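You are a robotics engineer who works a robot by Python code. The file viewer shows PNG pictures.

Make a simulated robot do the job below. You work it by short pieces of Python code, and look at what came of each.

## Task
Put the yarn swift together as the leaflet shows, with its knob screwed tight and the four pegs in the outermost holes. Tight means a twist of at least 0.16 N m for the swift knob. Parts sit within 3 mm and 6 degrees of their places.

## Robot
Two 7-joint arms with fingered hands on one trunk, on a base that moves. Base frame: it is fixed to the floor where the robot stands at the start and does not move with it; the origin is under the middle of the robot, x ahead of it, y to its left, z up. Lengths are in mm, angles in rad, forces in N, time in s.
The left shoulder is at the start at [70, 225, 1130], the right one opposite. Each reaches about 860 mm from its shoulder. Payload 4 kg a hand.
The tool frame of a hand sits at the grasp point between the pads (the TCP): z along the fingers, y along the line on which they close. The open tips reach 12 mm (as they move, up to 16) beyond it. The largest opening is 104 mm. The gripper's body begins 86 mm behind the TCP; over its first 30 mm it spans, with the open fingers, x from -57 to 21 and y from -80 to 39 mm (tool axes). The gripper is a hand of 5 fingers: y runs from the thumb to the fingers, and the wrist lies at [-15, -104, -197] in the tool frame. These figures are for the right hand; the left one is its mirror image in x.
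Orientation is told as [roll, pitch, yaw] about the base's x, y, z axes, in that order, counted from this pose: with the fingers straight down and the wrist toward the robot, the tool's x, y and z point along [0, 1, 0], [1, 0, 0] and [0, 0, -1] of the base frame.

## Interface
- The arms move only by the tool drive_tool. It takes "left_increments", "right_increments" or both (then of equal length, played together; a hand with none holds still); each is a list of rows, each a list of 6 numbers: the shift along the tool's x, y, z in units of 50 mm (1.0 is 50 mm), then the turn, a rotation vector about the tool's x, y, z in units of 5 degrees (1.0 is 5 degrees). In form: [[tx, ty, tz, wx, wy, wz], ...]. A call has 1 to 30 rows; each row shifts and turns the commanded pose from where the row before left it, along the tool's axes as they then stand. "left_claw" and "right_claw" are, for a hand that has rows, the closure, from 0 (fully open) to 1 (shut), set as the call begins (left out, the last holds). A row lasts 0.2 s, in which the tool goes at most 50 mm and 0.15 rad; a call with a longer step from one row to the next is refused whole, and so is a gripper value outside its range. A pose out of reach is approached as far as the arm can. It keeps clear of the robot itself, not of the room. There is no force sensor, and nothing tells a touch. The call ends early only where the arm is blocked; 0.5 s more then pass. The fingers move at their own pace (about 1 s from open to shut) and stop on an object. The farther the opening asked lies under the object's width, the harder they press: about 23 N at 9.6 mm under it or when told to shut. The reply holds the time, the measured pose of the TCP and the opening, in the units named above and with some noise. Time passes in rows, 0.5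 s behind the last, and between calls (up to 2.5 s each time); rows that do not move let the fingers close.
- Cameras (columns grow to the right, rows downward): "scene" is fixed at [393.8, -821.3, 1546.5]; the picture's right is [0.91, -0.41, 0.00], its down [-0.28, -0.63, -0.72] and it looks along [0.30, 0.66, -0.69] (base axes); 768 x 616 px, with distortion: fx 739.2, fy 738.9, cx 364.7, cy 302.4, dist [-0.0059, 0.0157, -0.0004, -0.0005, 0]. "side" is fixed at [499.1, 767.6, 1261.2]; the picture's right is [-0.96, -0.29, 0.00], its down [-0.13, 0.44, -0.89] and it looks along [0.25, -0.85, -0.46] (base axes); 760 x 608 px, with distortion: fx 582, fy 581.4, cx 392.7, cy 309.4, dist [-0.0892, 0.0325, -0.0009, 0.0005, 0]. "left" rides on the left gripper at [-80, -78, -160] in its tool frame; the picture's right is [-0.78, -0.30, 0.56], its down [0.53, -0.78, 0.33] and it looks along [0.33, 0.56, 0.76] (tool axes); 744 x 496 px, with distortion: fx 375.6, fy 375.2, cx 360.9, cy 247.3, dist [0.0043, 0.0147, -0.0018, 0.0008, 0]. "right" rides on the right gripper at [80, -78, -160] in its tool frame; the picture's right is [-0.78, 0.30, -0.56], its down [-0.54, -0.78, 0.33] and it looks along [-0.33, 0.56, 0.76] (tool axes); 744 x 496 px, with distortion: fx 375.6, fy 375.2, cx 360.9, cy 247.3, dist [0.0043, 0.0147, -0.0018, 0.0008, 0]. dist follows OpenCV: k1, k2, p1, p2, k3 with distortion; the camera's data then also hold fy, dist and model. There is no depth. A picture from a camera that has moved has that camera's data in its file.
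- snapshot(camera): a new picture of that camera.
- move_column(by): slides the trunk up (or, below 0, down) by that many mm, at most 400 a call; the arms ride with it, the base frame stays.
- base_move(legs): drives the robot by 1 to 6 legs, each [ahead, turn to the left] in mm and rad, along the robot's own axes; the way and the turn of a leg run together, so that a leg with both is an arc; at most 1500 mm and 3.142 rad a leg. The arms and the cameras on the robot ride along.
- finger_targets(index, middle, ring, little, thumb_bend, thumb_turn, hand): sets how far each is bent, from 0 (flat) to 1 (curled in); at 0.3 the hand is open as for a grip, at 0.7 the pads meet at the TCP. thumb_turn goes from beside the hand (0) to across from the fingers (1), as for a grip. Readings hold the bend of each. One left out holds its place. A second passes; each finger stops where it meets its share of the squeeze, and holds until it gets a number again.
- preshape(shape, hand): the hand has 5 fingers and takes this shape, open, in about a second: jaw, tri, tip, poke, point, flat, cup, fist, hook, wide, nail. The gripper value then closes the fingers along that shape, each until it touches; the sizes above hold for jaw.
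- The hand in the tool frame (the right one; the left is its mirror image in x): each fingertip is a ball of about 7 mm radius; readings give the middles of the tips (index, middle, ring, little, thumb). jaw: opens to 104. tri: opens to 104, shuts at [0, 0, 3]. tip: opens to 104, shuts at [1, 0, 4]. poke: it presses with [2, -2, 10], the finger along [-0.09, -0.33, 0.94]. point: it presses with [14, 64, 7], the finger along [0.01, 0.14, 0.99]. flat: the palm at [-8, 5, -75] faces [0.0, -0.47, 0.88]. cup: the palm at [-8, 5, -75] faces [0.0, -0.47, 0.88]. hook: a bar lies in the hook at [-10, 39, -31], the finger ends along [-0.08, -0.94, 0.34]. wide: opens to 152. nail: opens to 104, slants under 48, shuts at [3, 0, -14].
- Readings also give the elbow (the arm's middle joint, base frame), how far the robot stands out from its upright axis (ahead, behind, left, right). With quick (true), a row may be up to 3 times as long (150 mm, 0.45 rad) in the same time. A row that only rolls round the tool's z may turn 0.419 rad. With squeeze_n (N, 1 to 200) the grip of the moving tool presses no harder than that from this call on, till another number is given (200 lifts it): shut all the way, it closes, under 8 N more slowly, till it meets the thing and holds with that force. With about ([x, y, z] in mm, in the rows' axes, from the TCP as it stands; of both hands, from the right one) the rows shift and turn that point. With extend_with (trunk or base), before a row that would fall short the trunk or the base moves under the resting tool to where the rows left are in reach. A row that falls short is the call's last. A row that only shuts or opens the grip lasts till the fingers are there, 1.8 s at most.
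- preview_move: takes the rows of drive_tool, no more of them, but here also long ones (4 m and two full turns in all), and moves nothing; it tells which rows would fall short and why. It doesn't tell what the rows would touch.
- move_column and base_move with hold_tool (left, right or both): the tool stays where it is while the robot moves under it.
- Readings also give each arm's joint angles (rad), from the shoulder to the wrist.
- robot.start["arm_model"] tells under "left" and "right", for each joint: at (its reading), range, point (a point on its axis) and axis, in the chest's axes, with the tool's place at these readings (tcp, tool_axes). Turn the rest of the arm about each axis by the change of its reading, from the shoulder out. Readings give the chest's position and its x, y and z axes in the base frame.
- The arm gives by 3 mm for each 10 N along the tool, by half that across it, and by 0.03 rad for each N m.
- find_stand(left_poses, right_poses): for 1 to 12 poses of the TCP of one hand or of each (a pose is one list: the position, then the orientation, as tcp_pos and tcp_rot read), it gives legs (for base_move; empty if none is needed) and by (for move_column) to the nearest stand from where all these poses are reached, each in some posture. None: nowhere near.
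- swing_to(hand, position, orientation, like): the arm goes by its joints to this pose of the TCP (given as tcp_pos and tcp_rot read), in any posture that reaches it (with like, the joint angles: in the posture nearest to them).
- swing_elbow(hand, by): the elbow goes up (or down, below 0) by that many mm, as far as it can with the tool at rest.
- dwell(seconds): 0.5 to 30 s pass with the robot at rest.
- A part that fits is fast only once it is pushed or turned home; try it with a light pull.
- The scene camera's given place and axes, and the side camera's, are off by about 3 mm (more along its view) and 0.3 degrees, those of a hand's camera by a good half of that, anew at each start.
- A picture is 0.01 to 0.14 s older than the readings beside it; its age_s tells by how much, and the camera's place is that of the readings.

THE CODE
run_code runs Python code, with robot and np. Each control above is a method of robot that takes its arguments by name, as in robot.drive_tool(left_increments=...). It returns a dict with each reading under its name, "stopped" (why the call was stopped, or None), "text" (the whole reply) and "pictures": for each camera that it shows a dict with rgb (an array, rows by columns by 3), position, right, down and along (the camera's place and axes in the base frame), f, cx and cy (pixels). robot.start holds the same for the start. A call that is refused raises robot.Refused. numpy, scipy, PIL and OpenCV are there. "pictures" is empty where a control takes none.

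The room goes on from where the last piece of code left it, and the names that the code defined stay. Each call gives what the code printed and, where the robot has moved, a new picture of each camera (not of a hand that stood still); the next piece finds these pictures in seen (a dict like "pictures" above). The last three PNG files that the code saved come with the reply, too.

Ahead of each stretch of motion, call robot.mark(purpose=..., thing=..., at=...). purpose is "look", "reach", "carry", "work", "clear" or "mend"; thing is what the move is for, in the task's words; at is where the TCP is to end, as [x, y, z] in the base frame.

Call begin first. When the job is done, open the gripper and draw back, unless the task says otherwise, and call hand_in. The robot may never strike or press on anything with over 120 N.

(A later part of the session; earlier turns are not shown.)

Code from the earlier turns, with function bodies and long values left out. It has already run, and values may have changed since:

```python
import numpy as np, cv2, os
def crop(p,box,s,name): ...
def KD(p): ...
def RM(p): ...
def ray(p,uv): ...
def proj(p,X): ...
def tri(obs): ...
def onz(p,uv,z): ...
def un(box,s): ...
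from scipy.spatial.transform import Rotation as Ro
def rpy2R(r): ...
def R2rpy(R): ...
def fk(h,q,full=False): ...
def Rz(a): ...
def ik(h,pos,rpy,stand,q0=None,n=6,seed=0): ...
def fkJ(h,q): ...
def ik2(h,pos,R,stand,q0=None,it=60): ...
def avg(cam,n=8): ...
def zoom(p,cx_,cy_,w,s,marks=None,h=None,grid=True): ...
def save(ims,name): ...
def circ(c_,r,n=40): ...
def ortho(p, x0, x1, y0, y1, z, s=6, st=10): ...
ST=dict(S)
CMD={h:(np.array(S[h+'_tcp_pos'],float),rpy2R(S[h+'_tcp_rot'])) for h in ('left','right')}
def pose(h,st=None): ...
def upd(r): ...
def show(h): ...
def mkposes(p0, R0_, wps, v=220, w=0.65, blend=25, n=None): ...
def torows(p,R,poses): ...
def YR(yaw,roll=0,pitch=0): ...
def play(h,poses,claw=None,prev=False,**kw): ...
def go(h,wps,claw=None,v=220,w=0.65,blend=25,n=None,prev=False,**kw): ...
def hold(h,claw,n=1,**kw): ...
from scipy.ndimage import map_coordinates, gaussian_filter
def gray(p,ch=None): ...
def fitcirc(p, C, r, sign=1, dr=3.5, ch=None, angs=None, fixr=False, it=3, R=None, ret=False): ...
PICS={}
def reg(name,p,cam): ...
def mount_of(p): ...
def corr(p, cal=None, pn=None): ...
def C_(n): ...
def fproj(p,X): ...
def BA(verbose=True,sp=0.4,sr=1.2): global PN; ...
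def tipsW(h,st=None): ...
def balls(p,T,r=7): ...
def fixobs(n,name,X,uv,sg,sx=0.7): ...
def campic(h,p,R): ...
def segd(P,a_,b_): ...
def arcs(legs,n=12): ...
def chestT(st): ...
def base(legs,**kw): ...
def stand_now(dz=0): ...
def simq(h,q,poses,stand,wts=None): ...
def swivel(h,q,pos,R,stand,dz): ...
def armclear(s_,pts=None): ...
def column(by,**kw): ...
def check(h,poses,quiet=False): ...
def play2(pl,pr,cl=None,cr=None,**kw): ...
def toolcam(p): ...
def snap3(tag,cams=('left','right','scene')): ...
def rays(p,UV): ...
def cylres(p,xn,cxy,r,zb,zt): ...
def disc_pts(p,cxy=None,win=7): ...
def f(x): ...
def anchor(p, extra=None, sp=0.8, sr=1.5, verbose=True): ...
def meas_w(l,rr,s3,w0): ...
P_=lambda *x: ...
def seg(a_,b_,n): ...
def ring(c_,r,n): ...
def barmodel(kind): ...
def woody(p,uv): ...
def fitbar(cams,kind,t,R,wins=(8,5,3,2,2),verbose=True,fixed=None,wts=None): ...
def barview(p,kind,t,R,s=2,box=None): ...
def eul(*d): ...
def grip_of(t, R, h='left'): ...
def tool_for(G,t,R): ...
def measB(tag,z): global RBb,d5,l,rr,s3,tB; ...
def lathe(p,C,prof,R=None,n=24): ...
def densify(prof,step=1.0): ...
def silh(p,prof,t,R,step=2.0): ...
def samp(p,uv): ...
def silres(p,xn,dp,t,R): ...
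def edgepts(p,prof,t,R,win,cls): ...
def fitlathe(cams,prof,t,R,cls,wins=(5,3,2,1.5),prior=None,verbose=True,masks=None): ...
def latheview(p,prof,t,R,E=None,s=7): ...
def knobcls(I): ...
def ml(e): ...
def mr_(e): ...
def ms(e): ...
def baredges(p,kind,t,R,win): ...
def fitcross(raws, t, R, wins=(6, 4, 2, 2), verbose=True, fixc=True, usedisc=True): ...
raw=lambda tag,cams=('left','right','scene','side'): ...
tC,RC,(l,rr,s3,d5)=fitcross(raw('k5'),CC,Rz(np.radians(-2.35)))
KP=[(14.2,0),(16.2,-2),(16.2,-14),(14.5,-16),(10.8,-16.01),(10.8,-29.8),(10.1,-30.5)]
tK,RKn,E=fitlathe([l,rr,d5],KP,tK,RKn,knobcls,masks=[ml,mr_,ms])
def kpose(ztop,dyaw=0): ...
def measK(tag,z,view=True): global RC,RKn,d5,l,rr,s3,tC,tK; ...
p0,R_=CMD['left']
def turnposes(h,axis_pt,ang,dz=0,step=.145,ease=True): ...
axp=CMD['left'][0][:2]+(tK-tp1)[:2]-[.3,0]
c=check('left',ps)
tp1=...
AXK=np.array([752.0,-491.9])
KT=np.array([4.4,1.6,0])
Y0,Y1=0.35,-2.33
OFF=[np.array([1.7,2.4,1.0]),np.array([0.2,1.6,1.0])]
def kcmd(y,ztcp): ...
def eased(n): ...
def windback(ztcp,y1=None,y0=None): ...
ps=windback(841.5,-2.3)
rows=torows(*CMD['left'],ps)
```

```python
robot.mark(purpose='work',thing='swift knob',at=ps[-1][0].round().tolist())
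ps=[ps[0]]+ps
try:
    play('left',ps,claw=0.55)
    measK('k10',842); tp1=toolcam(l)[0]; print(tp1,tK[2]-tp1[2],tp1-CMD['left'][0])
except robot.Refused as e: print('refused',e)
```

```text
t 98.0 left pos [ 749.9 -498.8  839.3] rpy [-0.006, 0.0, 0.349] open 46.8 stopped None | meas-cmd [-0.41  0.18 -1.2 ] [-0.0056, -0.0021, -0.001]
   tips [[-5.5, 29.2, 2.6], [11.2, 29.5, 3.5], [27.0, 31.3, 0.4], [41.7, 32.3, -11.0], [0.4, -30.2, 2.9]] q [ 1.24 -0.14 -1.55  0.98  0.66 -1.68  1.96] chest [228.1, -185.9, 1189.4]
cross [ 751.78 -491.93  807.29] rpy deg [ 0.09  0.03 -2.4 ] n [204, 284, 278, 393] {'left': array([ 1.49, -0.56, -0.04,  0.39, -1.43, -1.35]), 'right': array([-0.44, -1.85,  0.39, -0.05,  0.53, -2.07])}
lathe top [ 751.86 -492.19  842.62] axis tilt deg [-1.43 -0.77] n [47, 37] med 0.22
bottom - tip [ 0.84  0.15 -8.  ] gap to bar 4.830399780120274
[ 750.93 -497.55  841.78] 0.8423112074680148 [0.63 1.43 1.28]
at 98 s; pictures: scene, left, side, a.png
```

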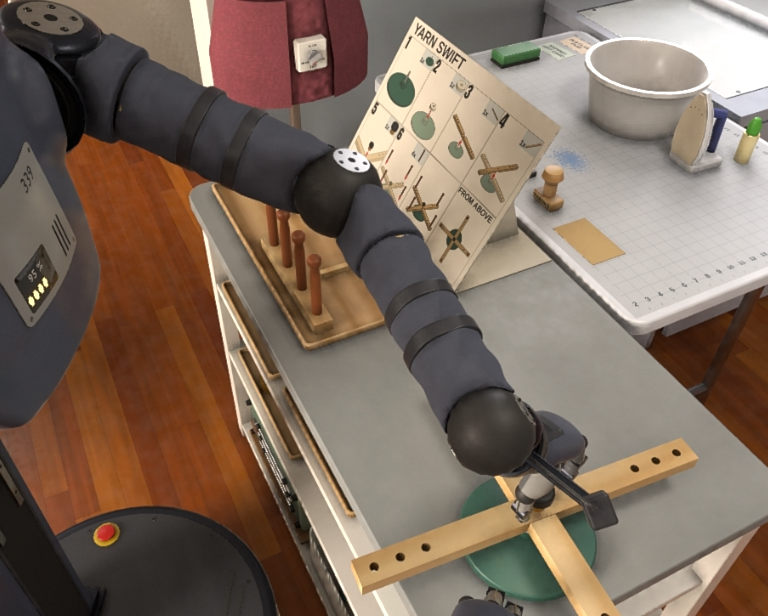

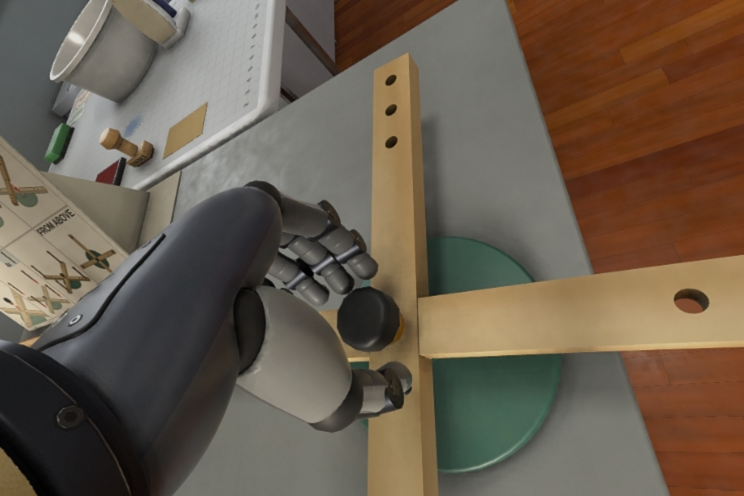

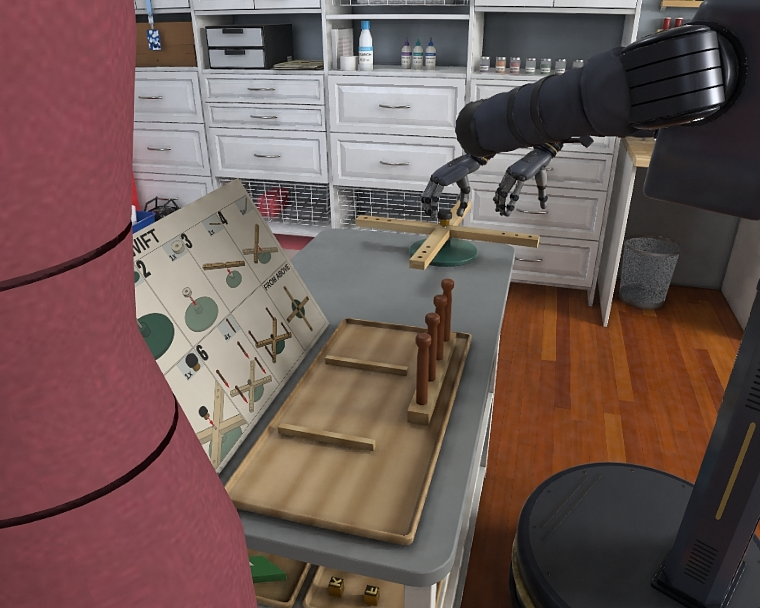

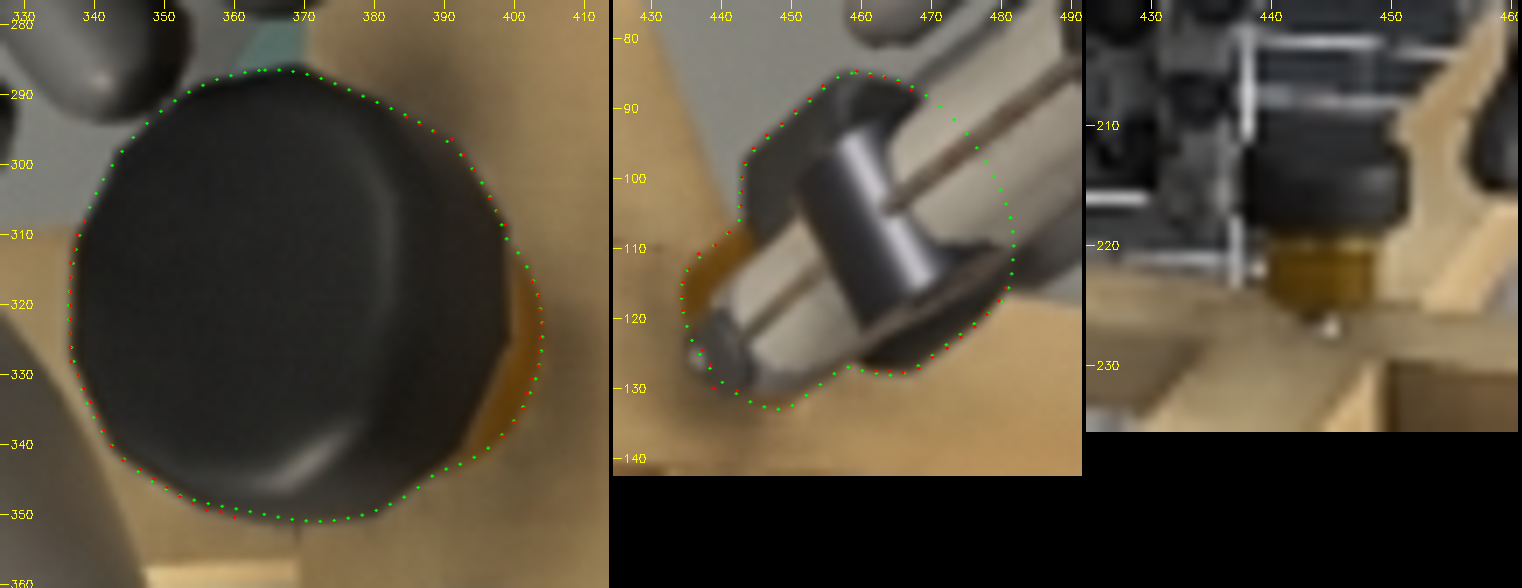

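```python
OFF[0]=np.array([1.1,1.8,1.2])
def stroke(ztcp,dz=-1.5,sq=16,y0=None,y1=None,step=.25):
    y0=Y0 if y0 is None else y0; y1=Y1 if y1 is None else y1
    play('left',[kcmd(y0,ztcp)]*2,claw=0.82,squeeze_n=sq)
    n=int(np.ceil(abs(y0-y1)/step))+2
    play('left',[kcmd(y0+(y1-y0)*u,ztcp+dz*min(1,.5+u*.6)) for u in eased(n)])
stroke(841.3,dz=-2)
measK('k11',842); tp1=toolcam(l)[0]; print(tp1,tK[2]-tp1[2],tp1-CMD['left'][0])
```

```text
t 99.3 left pos [ 751.2 -496.3  839.3] rpy [-0.006, 0.0, 0.345] open 28.9 stopped None | meas-cmd [ 0.29  2.08 -0.8 ] [-0.0056, -0.002, -0.005]
   tips [[-5.5, 20.9, 4.4], [11.3, 21.8, 3.9], [27.5, 16.4, 0.3], [41.9, 20.7, -12.0], [-0.7, -17.6, 1.9]] q [ 1.24 -0.14 -1.55  0.98  0.66 -1.68  1.95] chest [228.3, -185.5, 1189.4]
t 102.4 left pos [ 750.7 -489.1  838.7] rpy [0.009, -0.01, -2.331] open 25.9 stopped None | meas-cmd [0.99 0.21 0.4 ] [-0.0134, 0.0004, -0.001]
   tips [[-6.8, 18.8, 4.0], [10.8, 21.2, 4.8], [27.3, 15.6, -0.1], [42.5, 17.4, -11.5], [-2.7, -18.5, 1.9]] q [ 1.26  0.04 -1.42  0.64  1.93 -1.25 -1.43] chest [227.7, -183.5, 1190.4]
cross [ 751.84 -491.97  807.28] rpy deg [ 0.05 -0.   -2.43] n [197, 205, 388, 396] {'left': array([ 1.33, -0.56, -0.23, -0.43, -1.45,  0.47]), 'right': array([-0.68, -0.53, -0.01, -0.92,  2.01, -2.18])}
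lathe top [ 751.58 -491.93  842.41] axis tilt deg [-0.63  0.13] n [42, 40] med 0.2
bottom - tip [ 0.08 -0.04 -8.21] gap to bar 4.631732053084647
[ 749.24 -488.47  840.88] 1.5324851114348803 [-0.47  0.84  2.58]
at 102 s; pictures: scene, left, side, a.png
```

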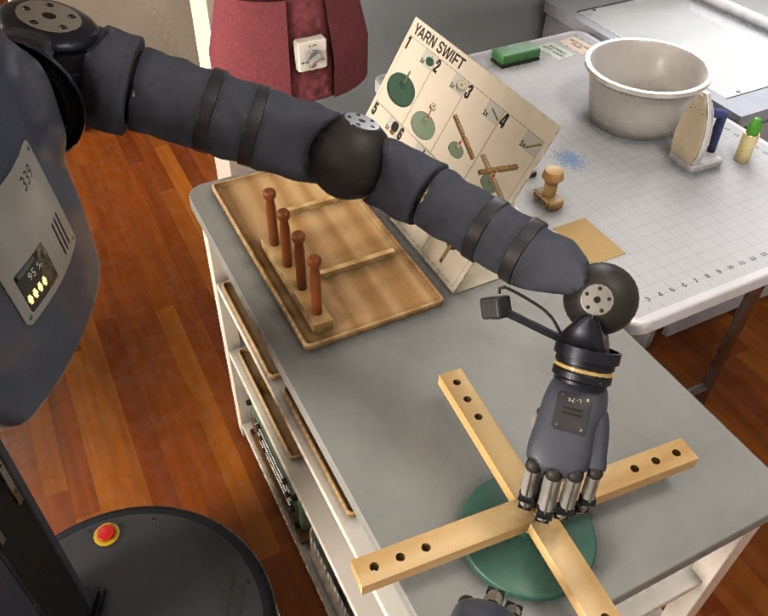

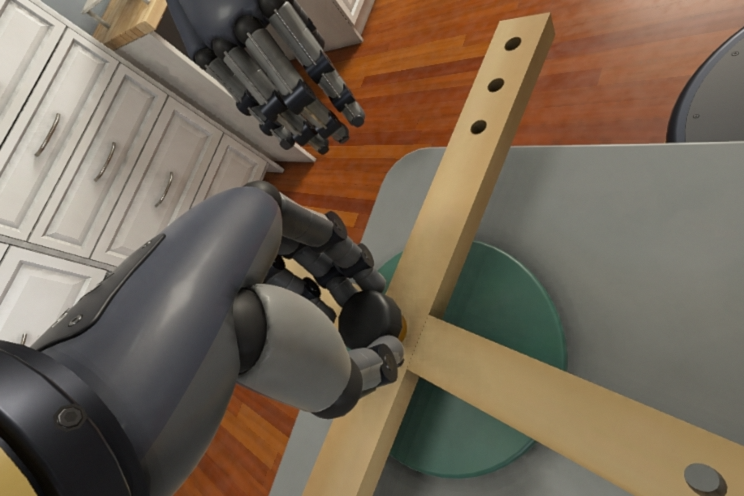

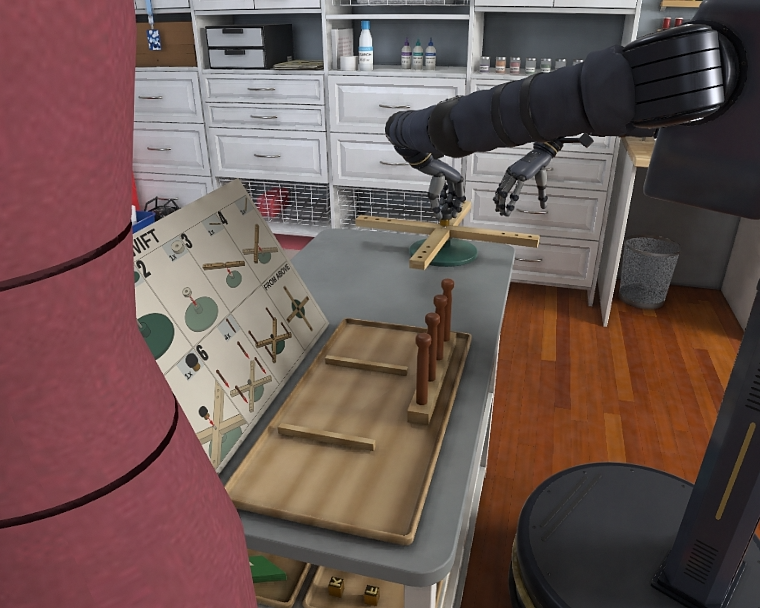

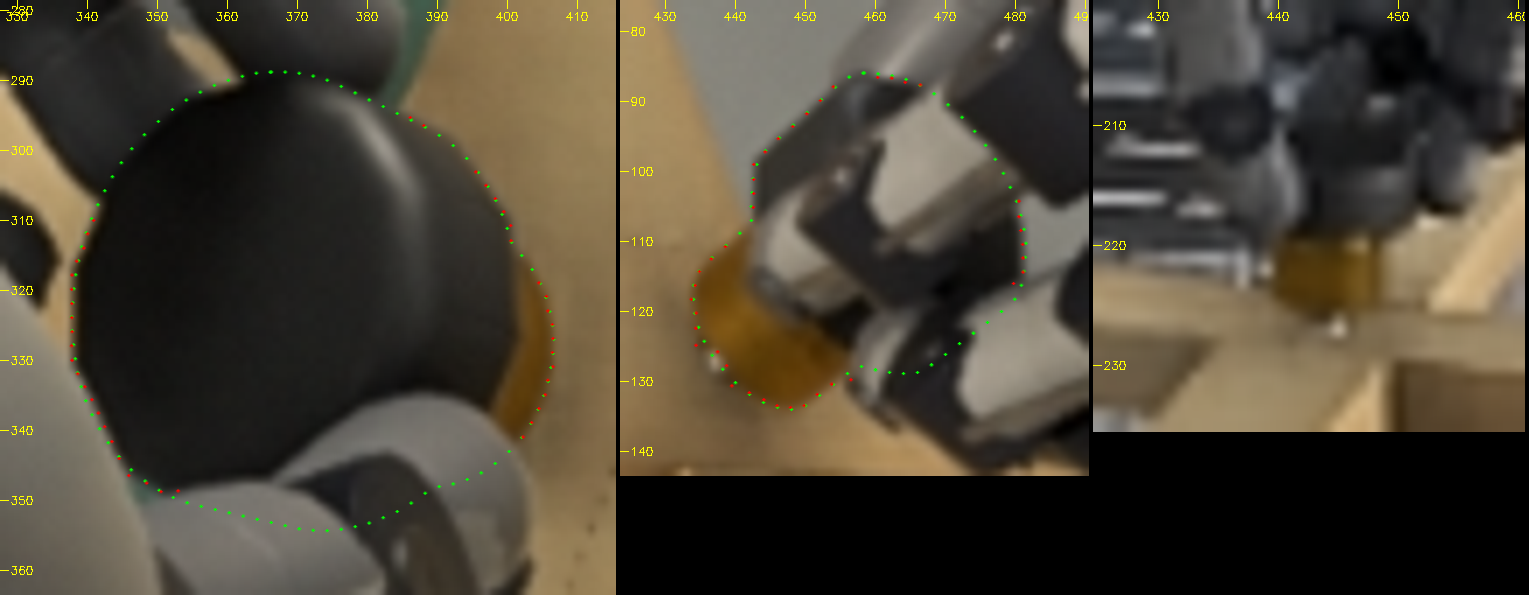

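```python
import io,contextlib
GAPS=[]; ZK=842.4; NS=2
def quiet(f,*a_,**k):
    b_=io.StringIO()
    with contextlib.redirect_stdout(b_): r=f(*a_,**k)
    t_=b_.getvalue()
    if 'STOPPED' in t_: print(t_); raise RuntimeError('stopped')
    return r
def cycle(sq=16,dz=-1.7,y1=None):
    global ZK,NS
    ycur=R2rpy(CMD['left'][1])[2]
    ps=windback(ZK-1.2,ycur); quiet(play,'left',[ps[0]]+ps,claw=0.55)
    NS+=1; quiet(measK,'s%da'%NS,ZK,False); g0=tK[2]-30.5-tC[2]; ZK=tK[2]; o0=toolcam(l)[0]-CMD['left'][0]; la=l
    quiet(stroke,ZK-1.2,dz=dz,sq=sq,y1=y1)
    quiet(measK,'s%db'%NS,ZK,False); g1=tK[2]-30.5-tC[2]; ZK=tK[2]; yc=np.degrees(Ro.from_matrix(RC).as_euler('xyz'))
    print(NS,'t',ST['t'],'gap before',round(g0,2),'after',round(g1,2),'cross',tC,yc,'off',o0,toolcam(l)[0]-CMD['left'][0],'thumb',ST['left_fingertips'][4],'q',np.array(ST['left_joint angles']))
    GAPS.append((NS,g0,g1,yc[2])); return la,l,rr
robot.mark(purpose='work',thing='swift knob',at=[749,-489,840])
ims=[]
for i in range(2):
    a_,b_,c_=cycle(); ims+=[zoom(a_,372,320,80,4),zoom(b_,372,320,80,4)]
    if abs(GAPS[-1][3]+2.4)>3: break
save(ims,'a.png'); save([zoom(c_,452,115,60,9)],'b.png')
```

```text
3 t 110.2 gap before 4.24 after 4.01 cross [ 751.78 -492.03  807.37] [ 0.03 -0.01 -2.45] off [0.04 1.74 1.11] [-0.61  1.65  3.35] thumb [-0.6, -18.2, 1.9] q [ 1.26  0.04 -1.4   0.65  1.91 -1.26 -1.42]
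4 t 118.0 gap before 3.71 after 3.25 cross [ 751.86 -492.01  807.3 ] [ 0.05  0.05 -2.43] off [0.21 2.5  1.01] [-0.79  2.12  2.58] thumb [-1.3, -18.0, 2.0] q [ 1.26  0.04 -1.42  0.65  1.92 -1.25 -1.42]
at 118 s; pictures: scene, side, a.png, b.png
```

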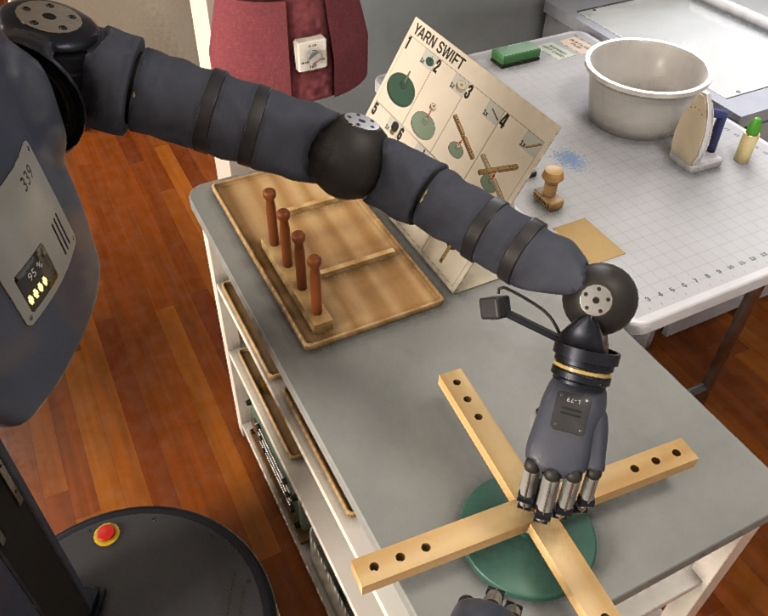

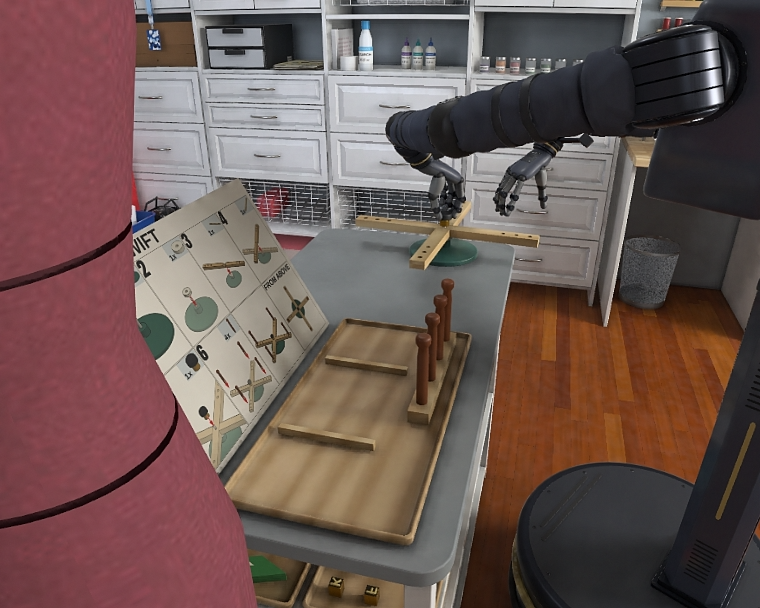

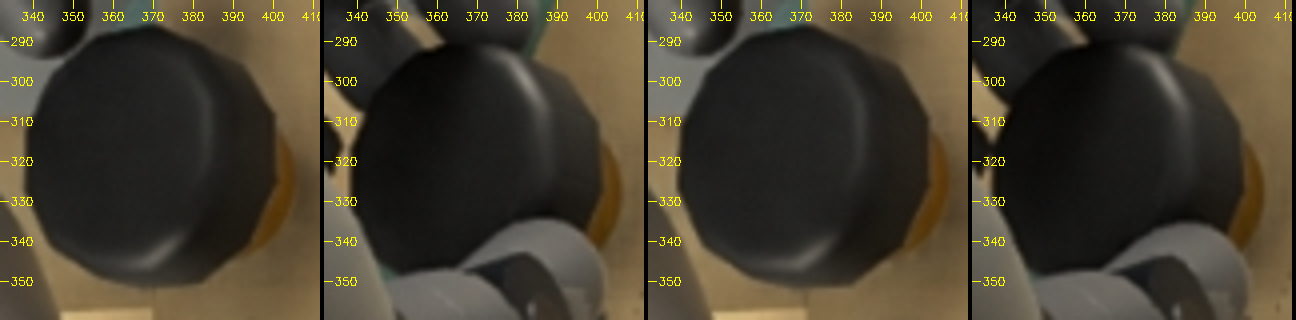

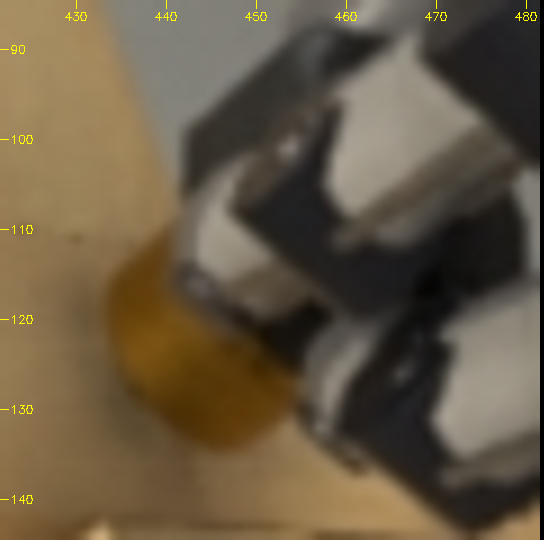

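```python
def facet(p,t):
    # azimuth (deg, mod 30) of a corner of the knob's head, from its outline
    C,N=silh(p,KP,t,np.eye(3),step=.75); s=np.arange(-4.5,4.51,.1); I=samp(p,C[:,None]+s[None,:,None]*N[:,None])
    G=np.linalg.norm(gaussian_filter(np.gradient(I,axis=1),(0,4,0)),axis=2); G[:,:20]=0; G[:,-20:]=0; j=G.argmax(1)
    din=I[:,10].max(1)<70; woodout=(I[:,-5,0]-I[:,-5,2]>25)|(I[:,-5].min(1)>90)
    E=(C+s[j,None]*N)[din&woodout&(j>21)&(j<len(s)-22)]
    dp=densify(KP,.25); d=rays(p,E)@RM(p); o=p['position']-t; sl=d[:,:2]/d[:,2:3]
    V=o[:2]+sl[:,None,:]*(dp[:,1]-o[2])[None,:,None]; rho=np.linalg.norm(V,axis=2)-dp[:,0]; k=rho.argmin(1); i=np.arange(len(k)); e=rho[i,k]; ph=np.arctan2(V[i,k,1],V[i,k,0]); ok=dp[k,1]>-15.9
    e,ph=e[ok],ph[ok]; best=[]
    for a0 in np.arange(0,30,.25):
        dl=(np.degrees(ph)-a0)%30-15; m=16.5*np.cos(np.radians(15))/np.cos(np.radians(dl))
        A_=np.c_[np.ones(len(ph)),np.cos(ph),np.sin(ph),np.cos(2*ph),np.sin(2*ph)]; y=e-m; c_=np.linalg.lstsq(A_,y,rcond=None)[0]; best.append(np.mean(np.minimum(np.abs(y-A_@c_),.3)))
    best=np.array(best); return best.argmin()*.25,round(best.min(),3),round(best.max(),3),len(e)
def status(tag):
    global ZK
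    quiet(measK,tag,ZK,False); ZK=tK[2]; tp,tR=toolcam(l); hy=np.degrees(R2rpy(tR)[2]); f_=facet(l,tK); yc=np.degrees(Ro.from_matrix(RC).as_euler('xyz'))
    print(tag,'t',ST['t'],'gap',round(tK[2]-30.5-tC[2],2),'hand',round(hy,1),'facet',f_,'rel',round((f_[0]-hy)%30,1),'cross',tC,yc,'off',tp-CMD['left'][0],'thumb',ST['left_fingertips'][4])
    return (f_[0]-hy)%30,yc[2],tK[2]-30.5-tC[2]
for tg in ('s3a','s3b','s4a','s4b'):
    _,_,(lx,rx)=quiet(fitcross,raw(tg,('left','right')),tC,RC); t_,_,_=quiet(fitlathe,[lx,rx],KP,np.r_[tC[:2],841.5],np.eye(3),knobcls,masks=[ml,None],prior=lambda t,R:R[:2,2]*200)
    hy=np.degrees(R2rpy(toolcam(lx)[1])[2]); f_=facet(lx,t_); print(tg,t_,hy,f_,(f_[0]-hy)%30)
OFF[0]=np.array([.6,2.0,1.1]); OFF[1]=np.array([-.3,1.7,1.2])
def turn_to(ya,yb,za,zb,step=.25):
    n=max(4,int(np.ceil(abs(ya-yb)/step))+2); quiet(play,'left',[kcmd(ya+(yb-ya)*u,za+(zb-za)*min(1,u*2)) for u in eased(n)])
def cycle2(sq=14):
    global NS
    NS+=1; ycur=R2rpy(CMD['left'][1])[2]; z=ZK-1.3
    ps=windback(z,ycur); quiet(play,'left',[ps[0]]+ps,claw=0.55)
    quiet(play,'left',[kcmd(Y0,z)]*2,claw=0.82,squeeze_n=sq)
    r0=status('s%da'%NS); ym=(Y0+Y1)/2
    for k,(ya,yb,za,zb) in enumerate([(Y0,ym,z,z-1.7),(ym,Y1,z-1.7,z-2)]):
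        turn_to(ya,yb,za,zb); r1=status('s%d%s'%(NS,'bc'[k]))
        if abs(r1[1]-r0[1])>1.5 or abs((r1[0]-r0[0]+15)%30-15)>4.5: return False
    return True
for i in range(2):
    if not cycle2(): print('CHANGE'); break
save([zoom(l,372,320,80,7),zoom(rr,452,115,60,9)],'b.png')
```

```text
s3a [ 752.38 -492.02  841.76] 20.006165804724876 (np.float64(14.0), np.float64(0.092), np.float64(0.228), 157) 23.993834195275124
s3b [ 751.61 -492.27  841.8 ] -133.4308971883502 (np.float64(13.0), np.float64(0.13), np.float64(0.22), 85) 26.4308971883502
s4a [ 752.36 -492.06  841.3 ] 19.961563707726935 (np.float64(11.75), np.float64(0.099), np.float64(0.233), 154) 21.788436292273065
s4b [ 751.74 -492.31  841.01] -133.41063531115702 (np.float64(14.25), np.float64(0.189), np.float64(0.221), 77) 27.660635311157023
s5a t 122.5 gap 3.06 hand 19.9 facet (np.float64(15.25), np.float64(0.147), np.float64(0.207), 66) rel 25.4 cross [ 751.73 -491.99  807.38] [ 0.07  0.02 -2.41] off [1.77 1.83 0.31] thumb [0.5, -19.9, 1.7]
s5b t 124.5 gap 3.21 hand -56.9 facet (np.float64(21.5), np.float64(0.181), np.float64(0.225), 76) rel 18.4 cross [ 751.8  -492.    807.34] [ 0.05  0.01 -2.43] off [-0.26  0.62  1.6 ] thumb [0.1, -19.4, 1.2]
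CHANGE
at 124 s; pictures: scene, left, side, b.png
```

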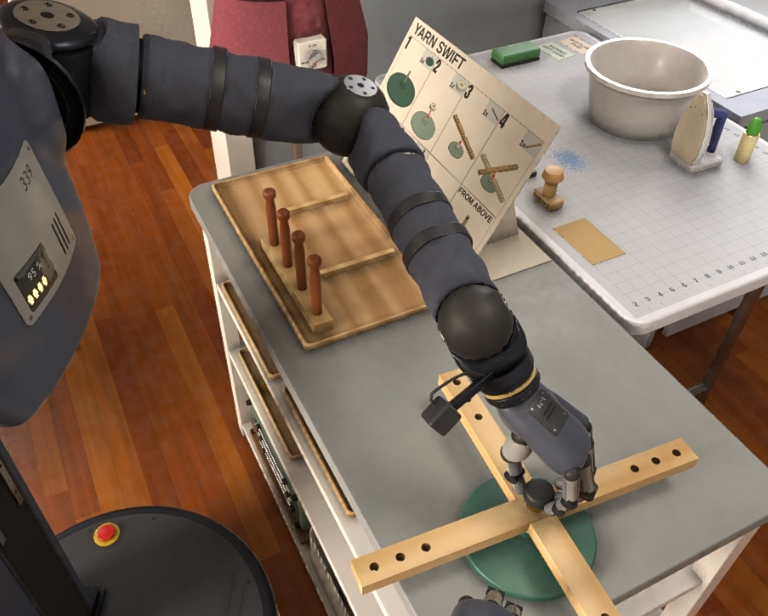

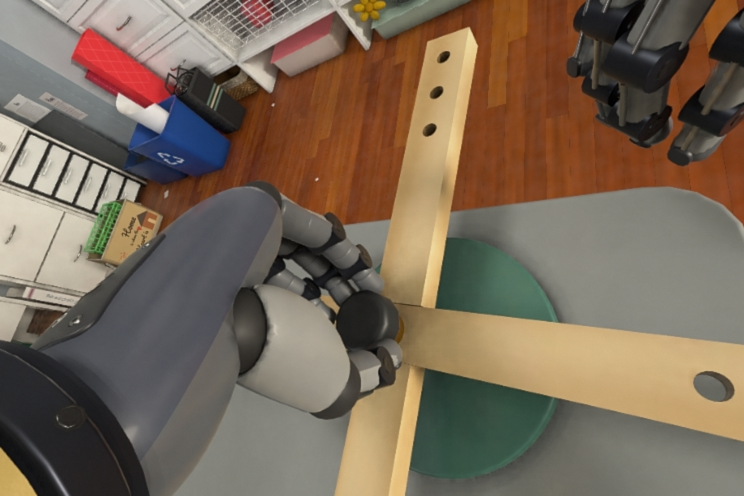

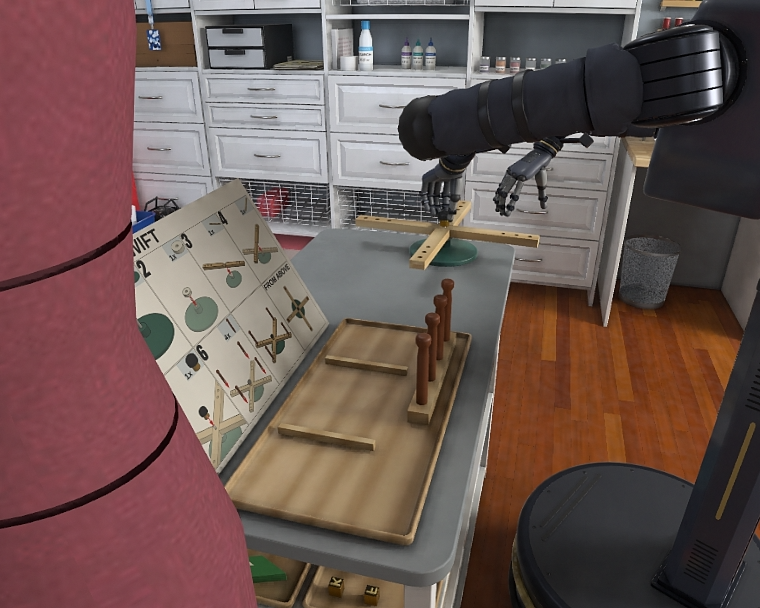

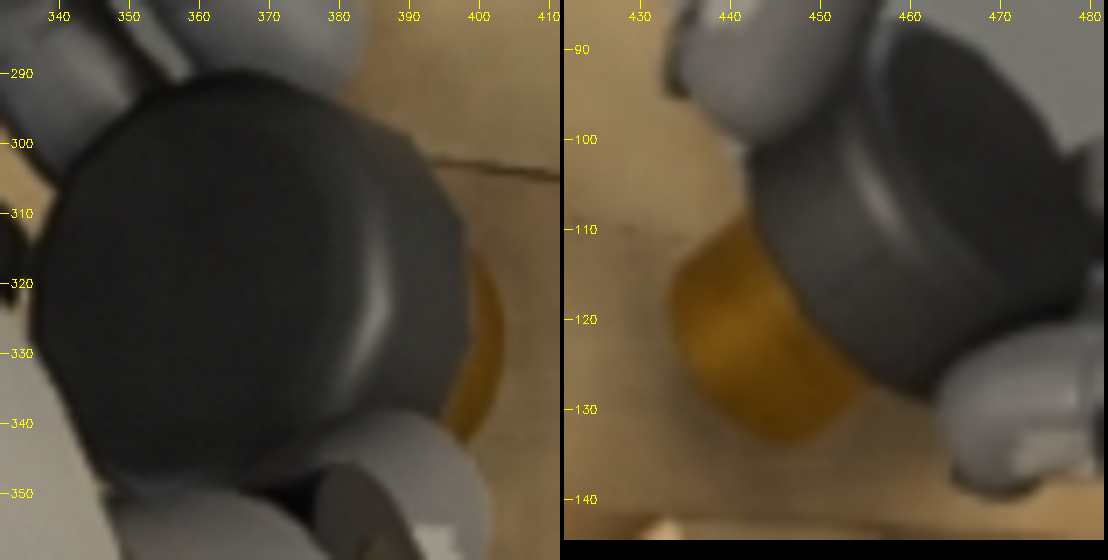

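```python
def bright(p,g=.6):
    q=dict(p); q['rgb']=(255*(p['rgb']/255.)**g).astype(np.uint8); return q
save([zoom(bright(PICS[t_+'left']),372,320,76,7) for t_ in ('s4b','s5a','s5b')],'a.png')
save([zoom(bright(PICS[t_+'right']),452,115,56,7) for t_ in ('k8','s4b','s5a','s5b')],'b.png')
```

```text
at 124 s; pictures: a.png, b.png
```

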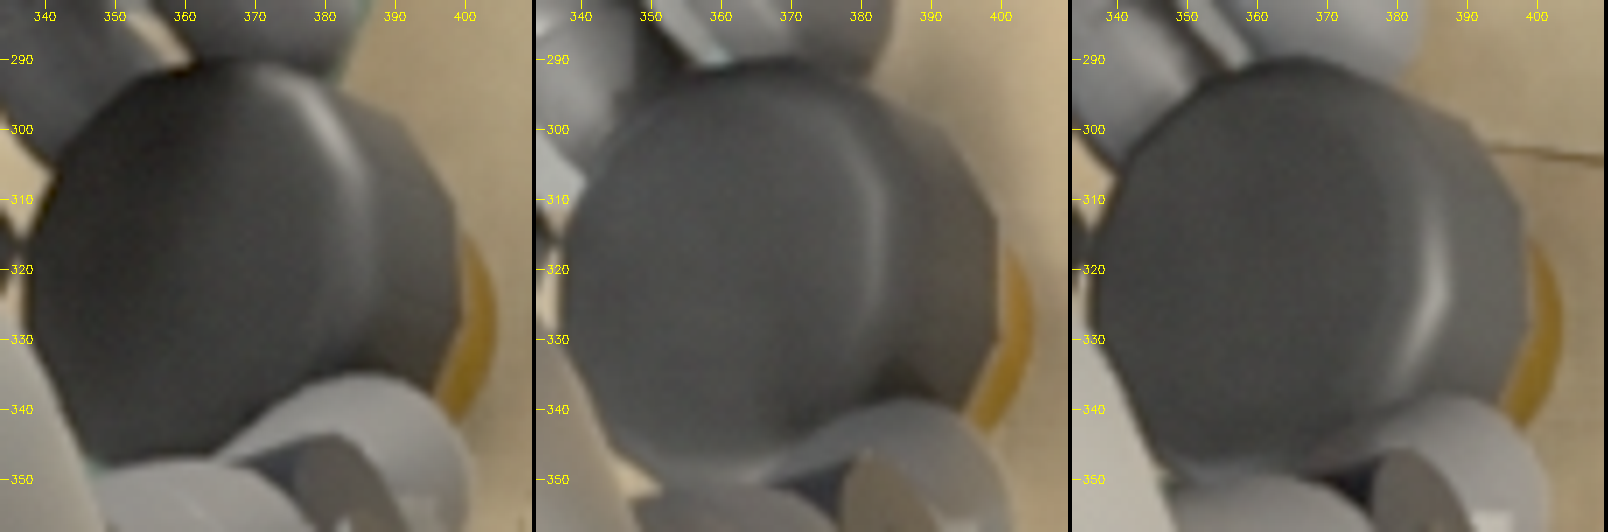

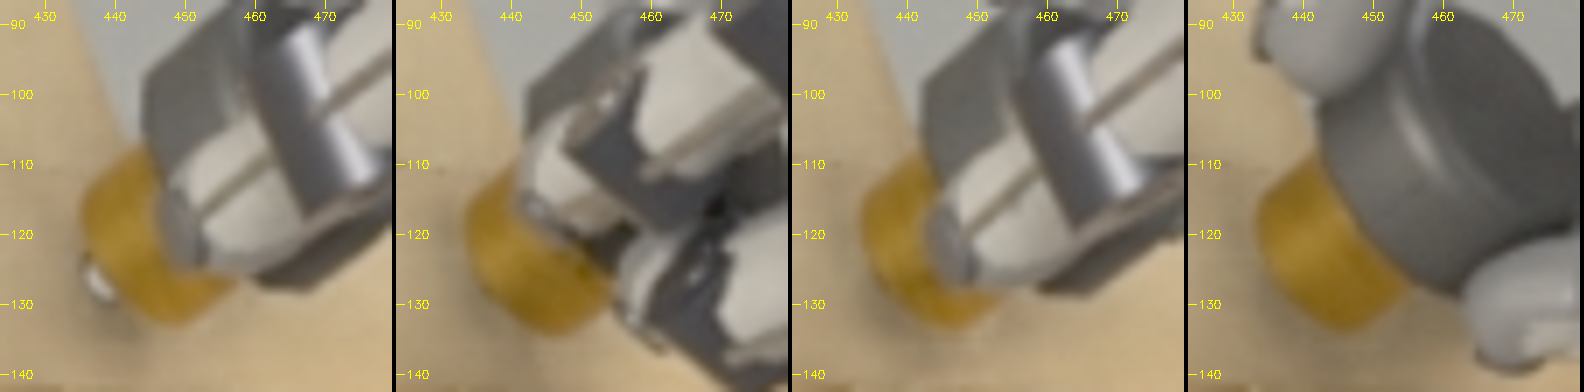

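```python
def facet(p,t):
    tp,tR=toolcam(p); hy=R2rpy(tR)[2]; zc=t[2]-15.0; v=p['position'][:2]-t[:2]; a_=np.arctan2(v[1],v[0])
    ph=a_+np.radians(np.arange(-38,62,1.)); rs=np.arange(13.5,19.5,.05)
    X=np.stack([t[0]+np.outer(np.cos(ph),rs),t[1]+np.outer(np.sin(ph),rs),np.full((len(ph),len(rs)),zc)],-1)
    uv=fproj(p,X.reshape(-1,3)).reshape(len(ph),len(rs),2); I=samp(p,uv); sig=I[...,0]-I[...,2]+.5*I[...,0]
    G=gaussian_filter(np.gradient(sig,axis=1),(0,4)); j=G.argmax(1); ok=(j>3)&(j<len(rs)-4)&(sig[:,-8]-sig[:,8]>18); r_=rs[j][ok]; ph=ph[ok]; sc_=[]
    A_=np.c_[np.ones(len(ph)),np.cos(ph),np.sin(ph)]
    for a0 in np.arange(0,30,.25):
        y=r_-16.5*np.cos(np.radians(15))/np.cos(np.radians((np.degrees(ph)-a0)%30-15)); w=np.ones(len(y))
        for it in range(4):
            c_=np.linalg.lstsq(A_*w[:,None],y*w,rcond=None)[0]; e=y-A_@c_; w=1/np.sqrt(1+(e/.15)**2)
        sc_.append(np.mean(np.minimum(np.abs(e),.35)))
    sc_=np.array(sc_); return float(sc_.argmin()*.25),round(float(sc_.min()),3),round(float(sc_.max()),3),len(ph)
for tg in ('k8','k9','k10','k11','s3a','s3b','s4a','s4b','s5a','s5b'):
    _,_,(lx,rx)=quiet(fitcross,raw(tg,('left','right')),tC,RC); t_,_,_=quiet(fitlathe,[lx,rx],KP,np.r_[tC[:2],841.8],np.eye(3),knobcls,masks=[ml,None],prior=lambda t,R:R[:2,2]*200)
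    hy=np.degrees(R2rpy(toolcam(lx)[1])[2]); f_=facet(lx,t_); print(tg,t_,round(hy,1),f_,round((f_[0]-hy)%30,1))
z=840.87-1.3; ym=(Y0+Y1)/2
turn_to(ym,Y1,z-1.7,z-2); status('s5c')
save([zoom(bright(l),372,320,76,7),zoom(bright(rr),452,115,56,9)],'b.png')
```

```text
k8 [ 752.5  -491.94  842.8 ] 20.1 (12.25, 0.094, 0.238, 93) 22.1
k9 [ 751.96 -492.13  842.77] -131.2 (17.0, 0.078, 0.232, 76) 28.2
k10 [ 752.37 -492.03  842.28] 20.2 (13.75, 0.09, 0.238, 100) 23.5
k11 [ 751.56 -492.21  842.28] -133.2 (14.0, 0.08, 0.21, 77) 27.2
s3a [ 752.37 -492.02  841.77] 20.0 (12.75, 0.061, 0.236, 100) 22.7
s3b [ 751.62 -492.24  841.84] -133.4 (13.75, 0.069, 0.229, 77) 27.2
s4a [ 752.37 -492.04  841.27] 20.0 (13.5, 0.086, 0.246, 100) 23.5
s4b [ 751.75 -492.3   841.05] -133.4 (14.5, 0.081, 0.217, 78) 27.9
s5a [ 752.39 -492.1   840.82] 19.9 (12.5, 0.117, 0.236, 98) 22.6
s5b [ 752.   -492.23  840.78] -57.0 (28.0, 0.125, 0.243, 88) 25.0
s5c t 126.5 gap 2.86 hand -133.6 facet (13.5, 0.087, 0.225, 79) rel 27.1 cross [ 751.81 -492.01  807.32] [ 0.05  0.03 -2.44] off [-2.03  2.06  2.22] thumb [0.1, -19.4, 1.2]
at 126 s; pictures: scene, left, side, b.png
```

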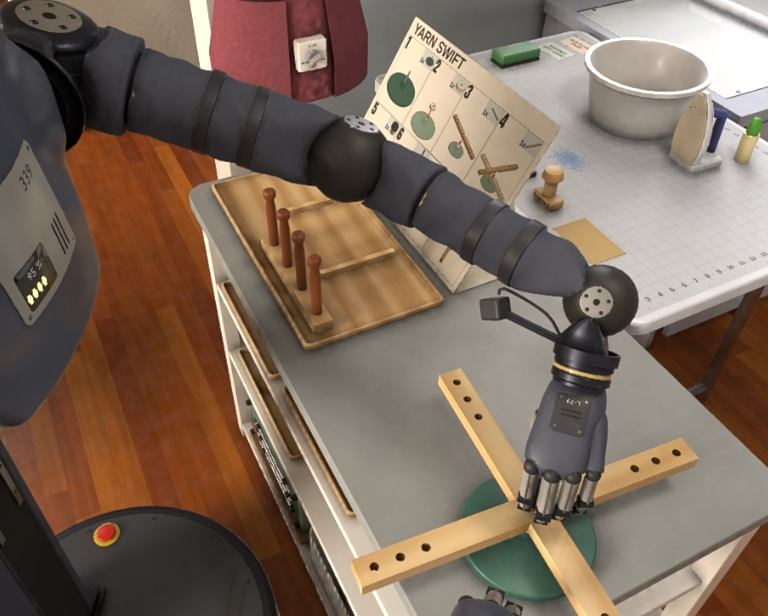

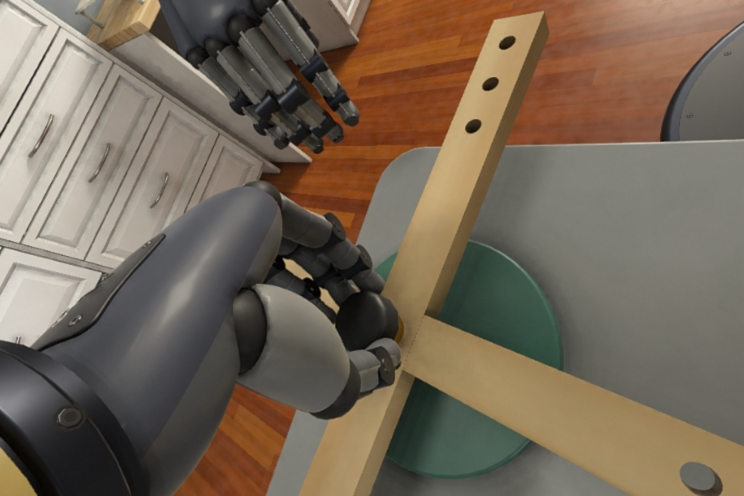

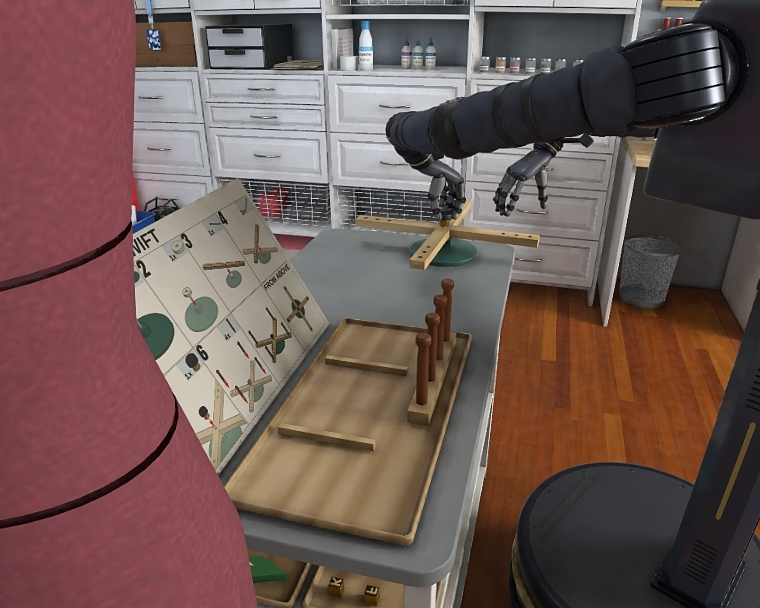

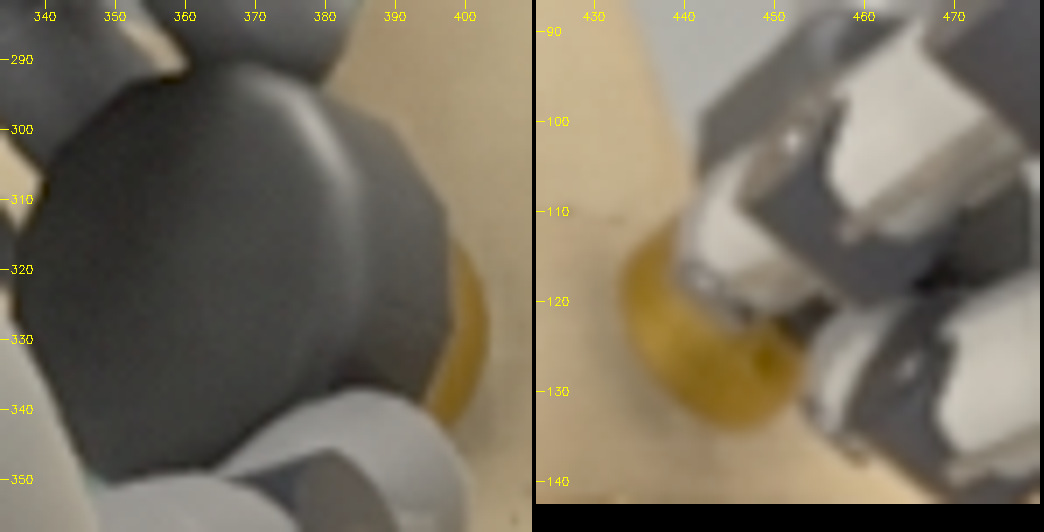

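```python
OFF[1]=np.array([-.8,1.8,1.2])
def cycle2(sq=14):
    global NS
    NS+=1; ycur=R2rpy(CMD['left'][1])[2]; z=ZK-1.5
    ps=windback(z,ycur); quiet(play,'left',[ps[0]]+ps,claw=0.55)
    quiet(play,'left',[kcmd(Y0,z)]*2,claw=0.82,squeeze_n=sq)
    r0=status('s%da'%NS); ym=(Y0+Y1)/2; rp=r0
    if abs(r0[1]+2.43)>1.5: return False
    for k,(ya,yb,za,zb) in enumerate([(Y0,ym,z,z-1.7),(ym,Y1,z-1.7,z-2)]):
        turn_to(ya,yb,za,zb); r1=status('s%d%s'%(NS,'bc'[k]))
        if abs(r1[1]-r0[1])>1.5 or abs((r1[0]-rp[0]-2.3+15)%30-15)>3.5: return False
        rp=r1
    return True
for i in range(2):
    if not cycle2(): print('CHANGE'); break
save([zoom(bright(l),372,320,76,7),zoom(bright(rr),452,115,56,9)],'b.png')
```

```text
s6a t 131.1 gap 2.59 hand 19.9 facet (12.5, 0.101, 0.249, 97) rel 22.6 cross [ 751.71 -491.96  807.34] [ 0.06  0.01 -2.42] off [0.23 1.31 0.45] thumb [0.8, -18.3, 2.7]
s6b t 133.0 gap 2.5 hand -56.8 facet (28.25, 0.141, 0.243, 81) rel 25.1 cross [ 751.8  -492.    807.36] [ 0.04 -0.01 -2.45] off [-1.18  1.33  2.11] thumb [0.8, -18.3, 2.7]
s6c t 135.2 gap 2.32 hand -133.4 facet (10.75, 0.062, 0.225, 78) rel 24.2 cross [ 751.88 -491.99  807.26] [ 0.06  0.05 -2.42] off [-1.76  2.37  2.29] thumb [0.8, -18.3, 2.7]
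s7a t 139.6 gap 1.97 hand 19.8 facet (10.75, 0.124, 0.258, 100) rel 20.9 cross [ 751.76 -491.95  807.26] [ 0.09  0.01 -2.41] off [ 0.94  1.95 -0.14] thumb [0.6, -19.4, 1.2]
s7b t 141.7 gap 1.88 hand -56.6 facet (25.75, 0.134, 0.247, 89) rel 22.4 cross [ 751.81 -492.    807.34] [ 0.02 -0.   -2.44] off [-0.52  1.42  1.69] thumb [-1.5, -17.7, 1.8]
s7c t 143.7 gap 1.84 hand -133.5 facet (10.25, 0.088, 0.228, 76) rel 23.8 cross [ 751.81 -492.02  807.36] [ 0.04  0.   -2.44] off [-1.77  1.84  2.07] thumb [-1.5, -17.7, 1.8]
at 144 s; pictures: scene, side, b.png
```

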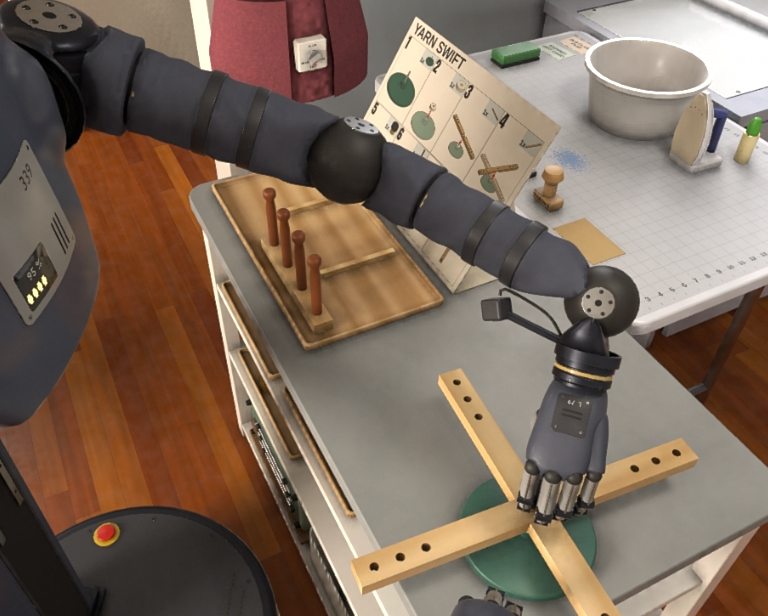

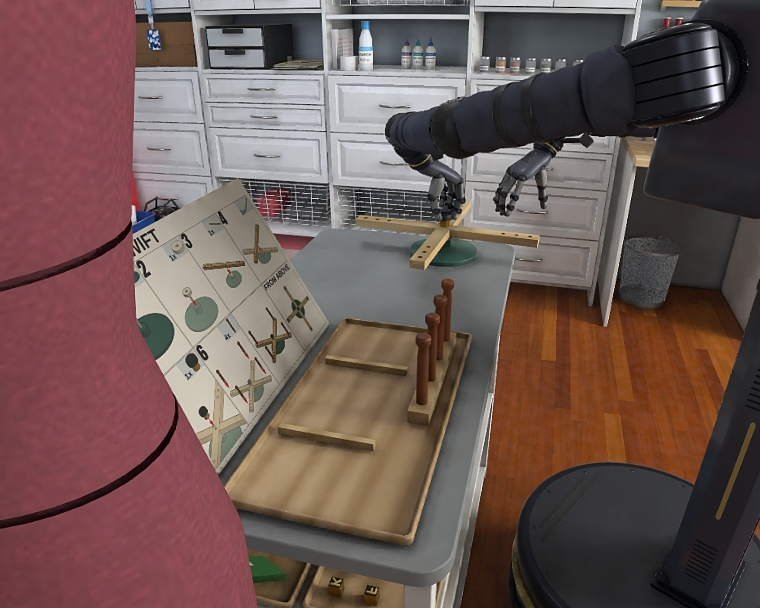

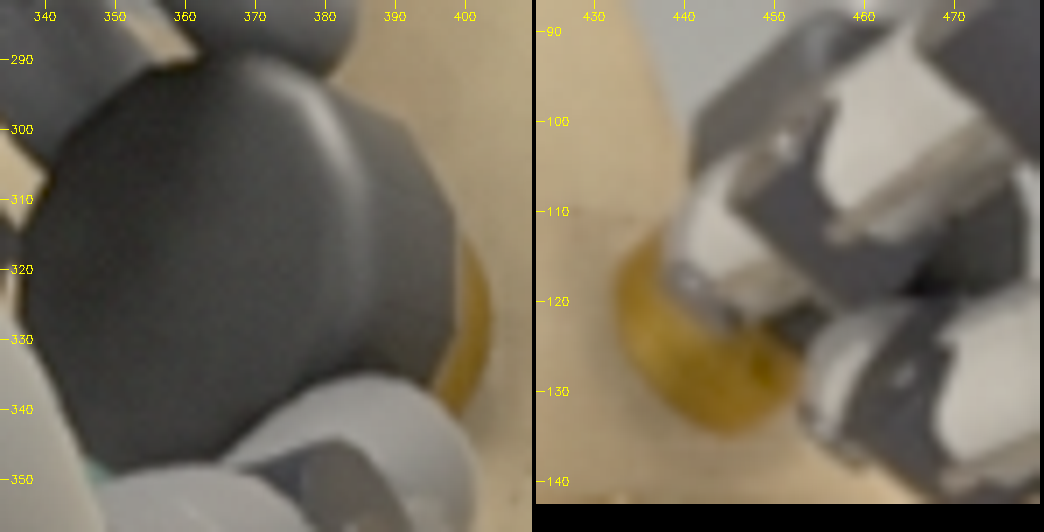

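```python
for i in range(2):
    if not cycle2(): print('CHANGE'); break
save([zoom(bright(l),372,320,76,7),zoom(bright(rr),452,115,56,9)],'b.png')
```

```text
s8a t 148.4 gap 1.48 hand 20.0 facet (10.0, 0.112, 0.227, 98) rel 20.0 cross [ 751.73 -491.98  807.32] [ 0.08  0.02 -2.41] off [0.45 1.68 0.5 ] thumb [-0.4, -18.9, 2.4]
s8b t 150.4 gap 1.39 hand -57.1 facet (25.25, 0.162, 0.249, 93) rel 22.3 cross [ 751.82 -492.01  807.33] [ 0.04 -0.   -2.45] off [-0.63  1.55  2.07] thumb [-0.6, -17.9, 2.2]
s8c t 152.3 gap 1.39 hand -133.5 facet (11.0, 0.07, 0.22, 77) rel 24.5 cross [ 751.84 -492.01  807.25] [ 0.06  0.   -2.45] off [-1.21  1.54  2.36] thumb [-0.6, -17.9, 2.2]
s9a t 157.0 gap 1.12 hand 19.9 facet (13.25, 0.125, 0.241, 95) rel 23.4 cross [ 751.77 -491.97  807.29] [ 0.09  0.01 -2.41] off [ 2.    1.77 -0.34] thumb [-0.3, -20.7, 1.6]
s9b t 159.1 gap 0.76 hand -57.0 facet (28.25, 0.153, 0.247, 85) rel 25.2 cross [ 751.8  -492.01  807.33] [ 0.03 -0.01 -2.45] off [-0.5   0.4   1.18] thumb [-0.8, -18.2, 2.4]
s9c t 161.0 gap 0.75 hand -133.5 facet (9.5, 0.116, 0.235, 76) rel 23.0 cross [ 751.83 -492.01  807.29] [ 0.06  0.01 -2.44] off [-2.8   1.61  1.32] thumb [-0.8, -18.2, 2.4]
CHANGE
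at 161 s; pictures: scene, side, b.png
```

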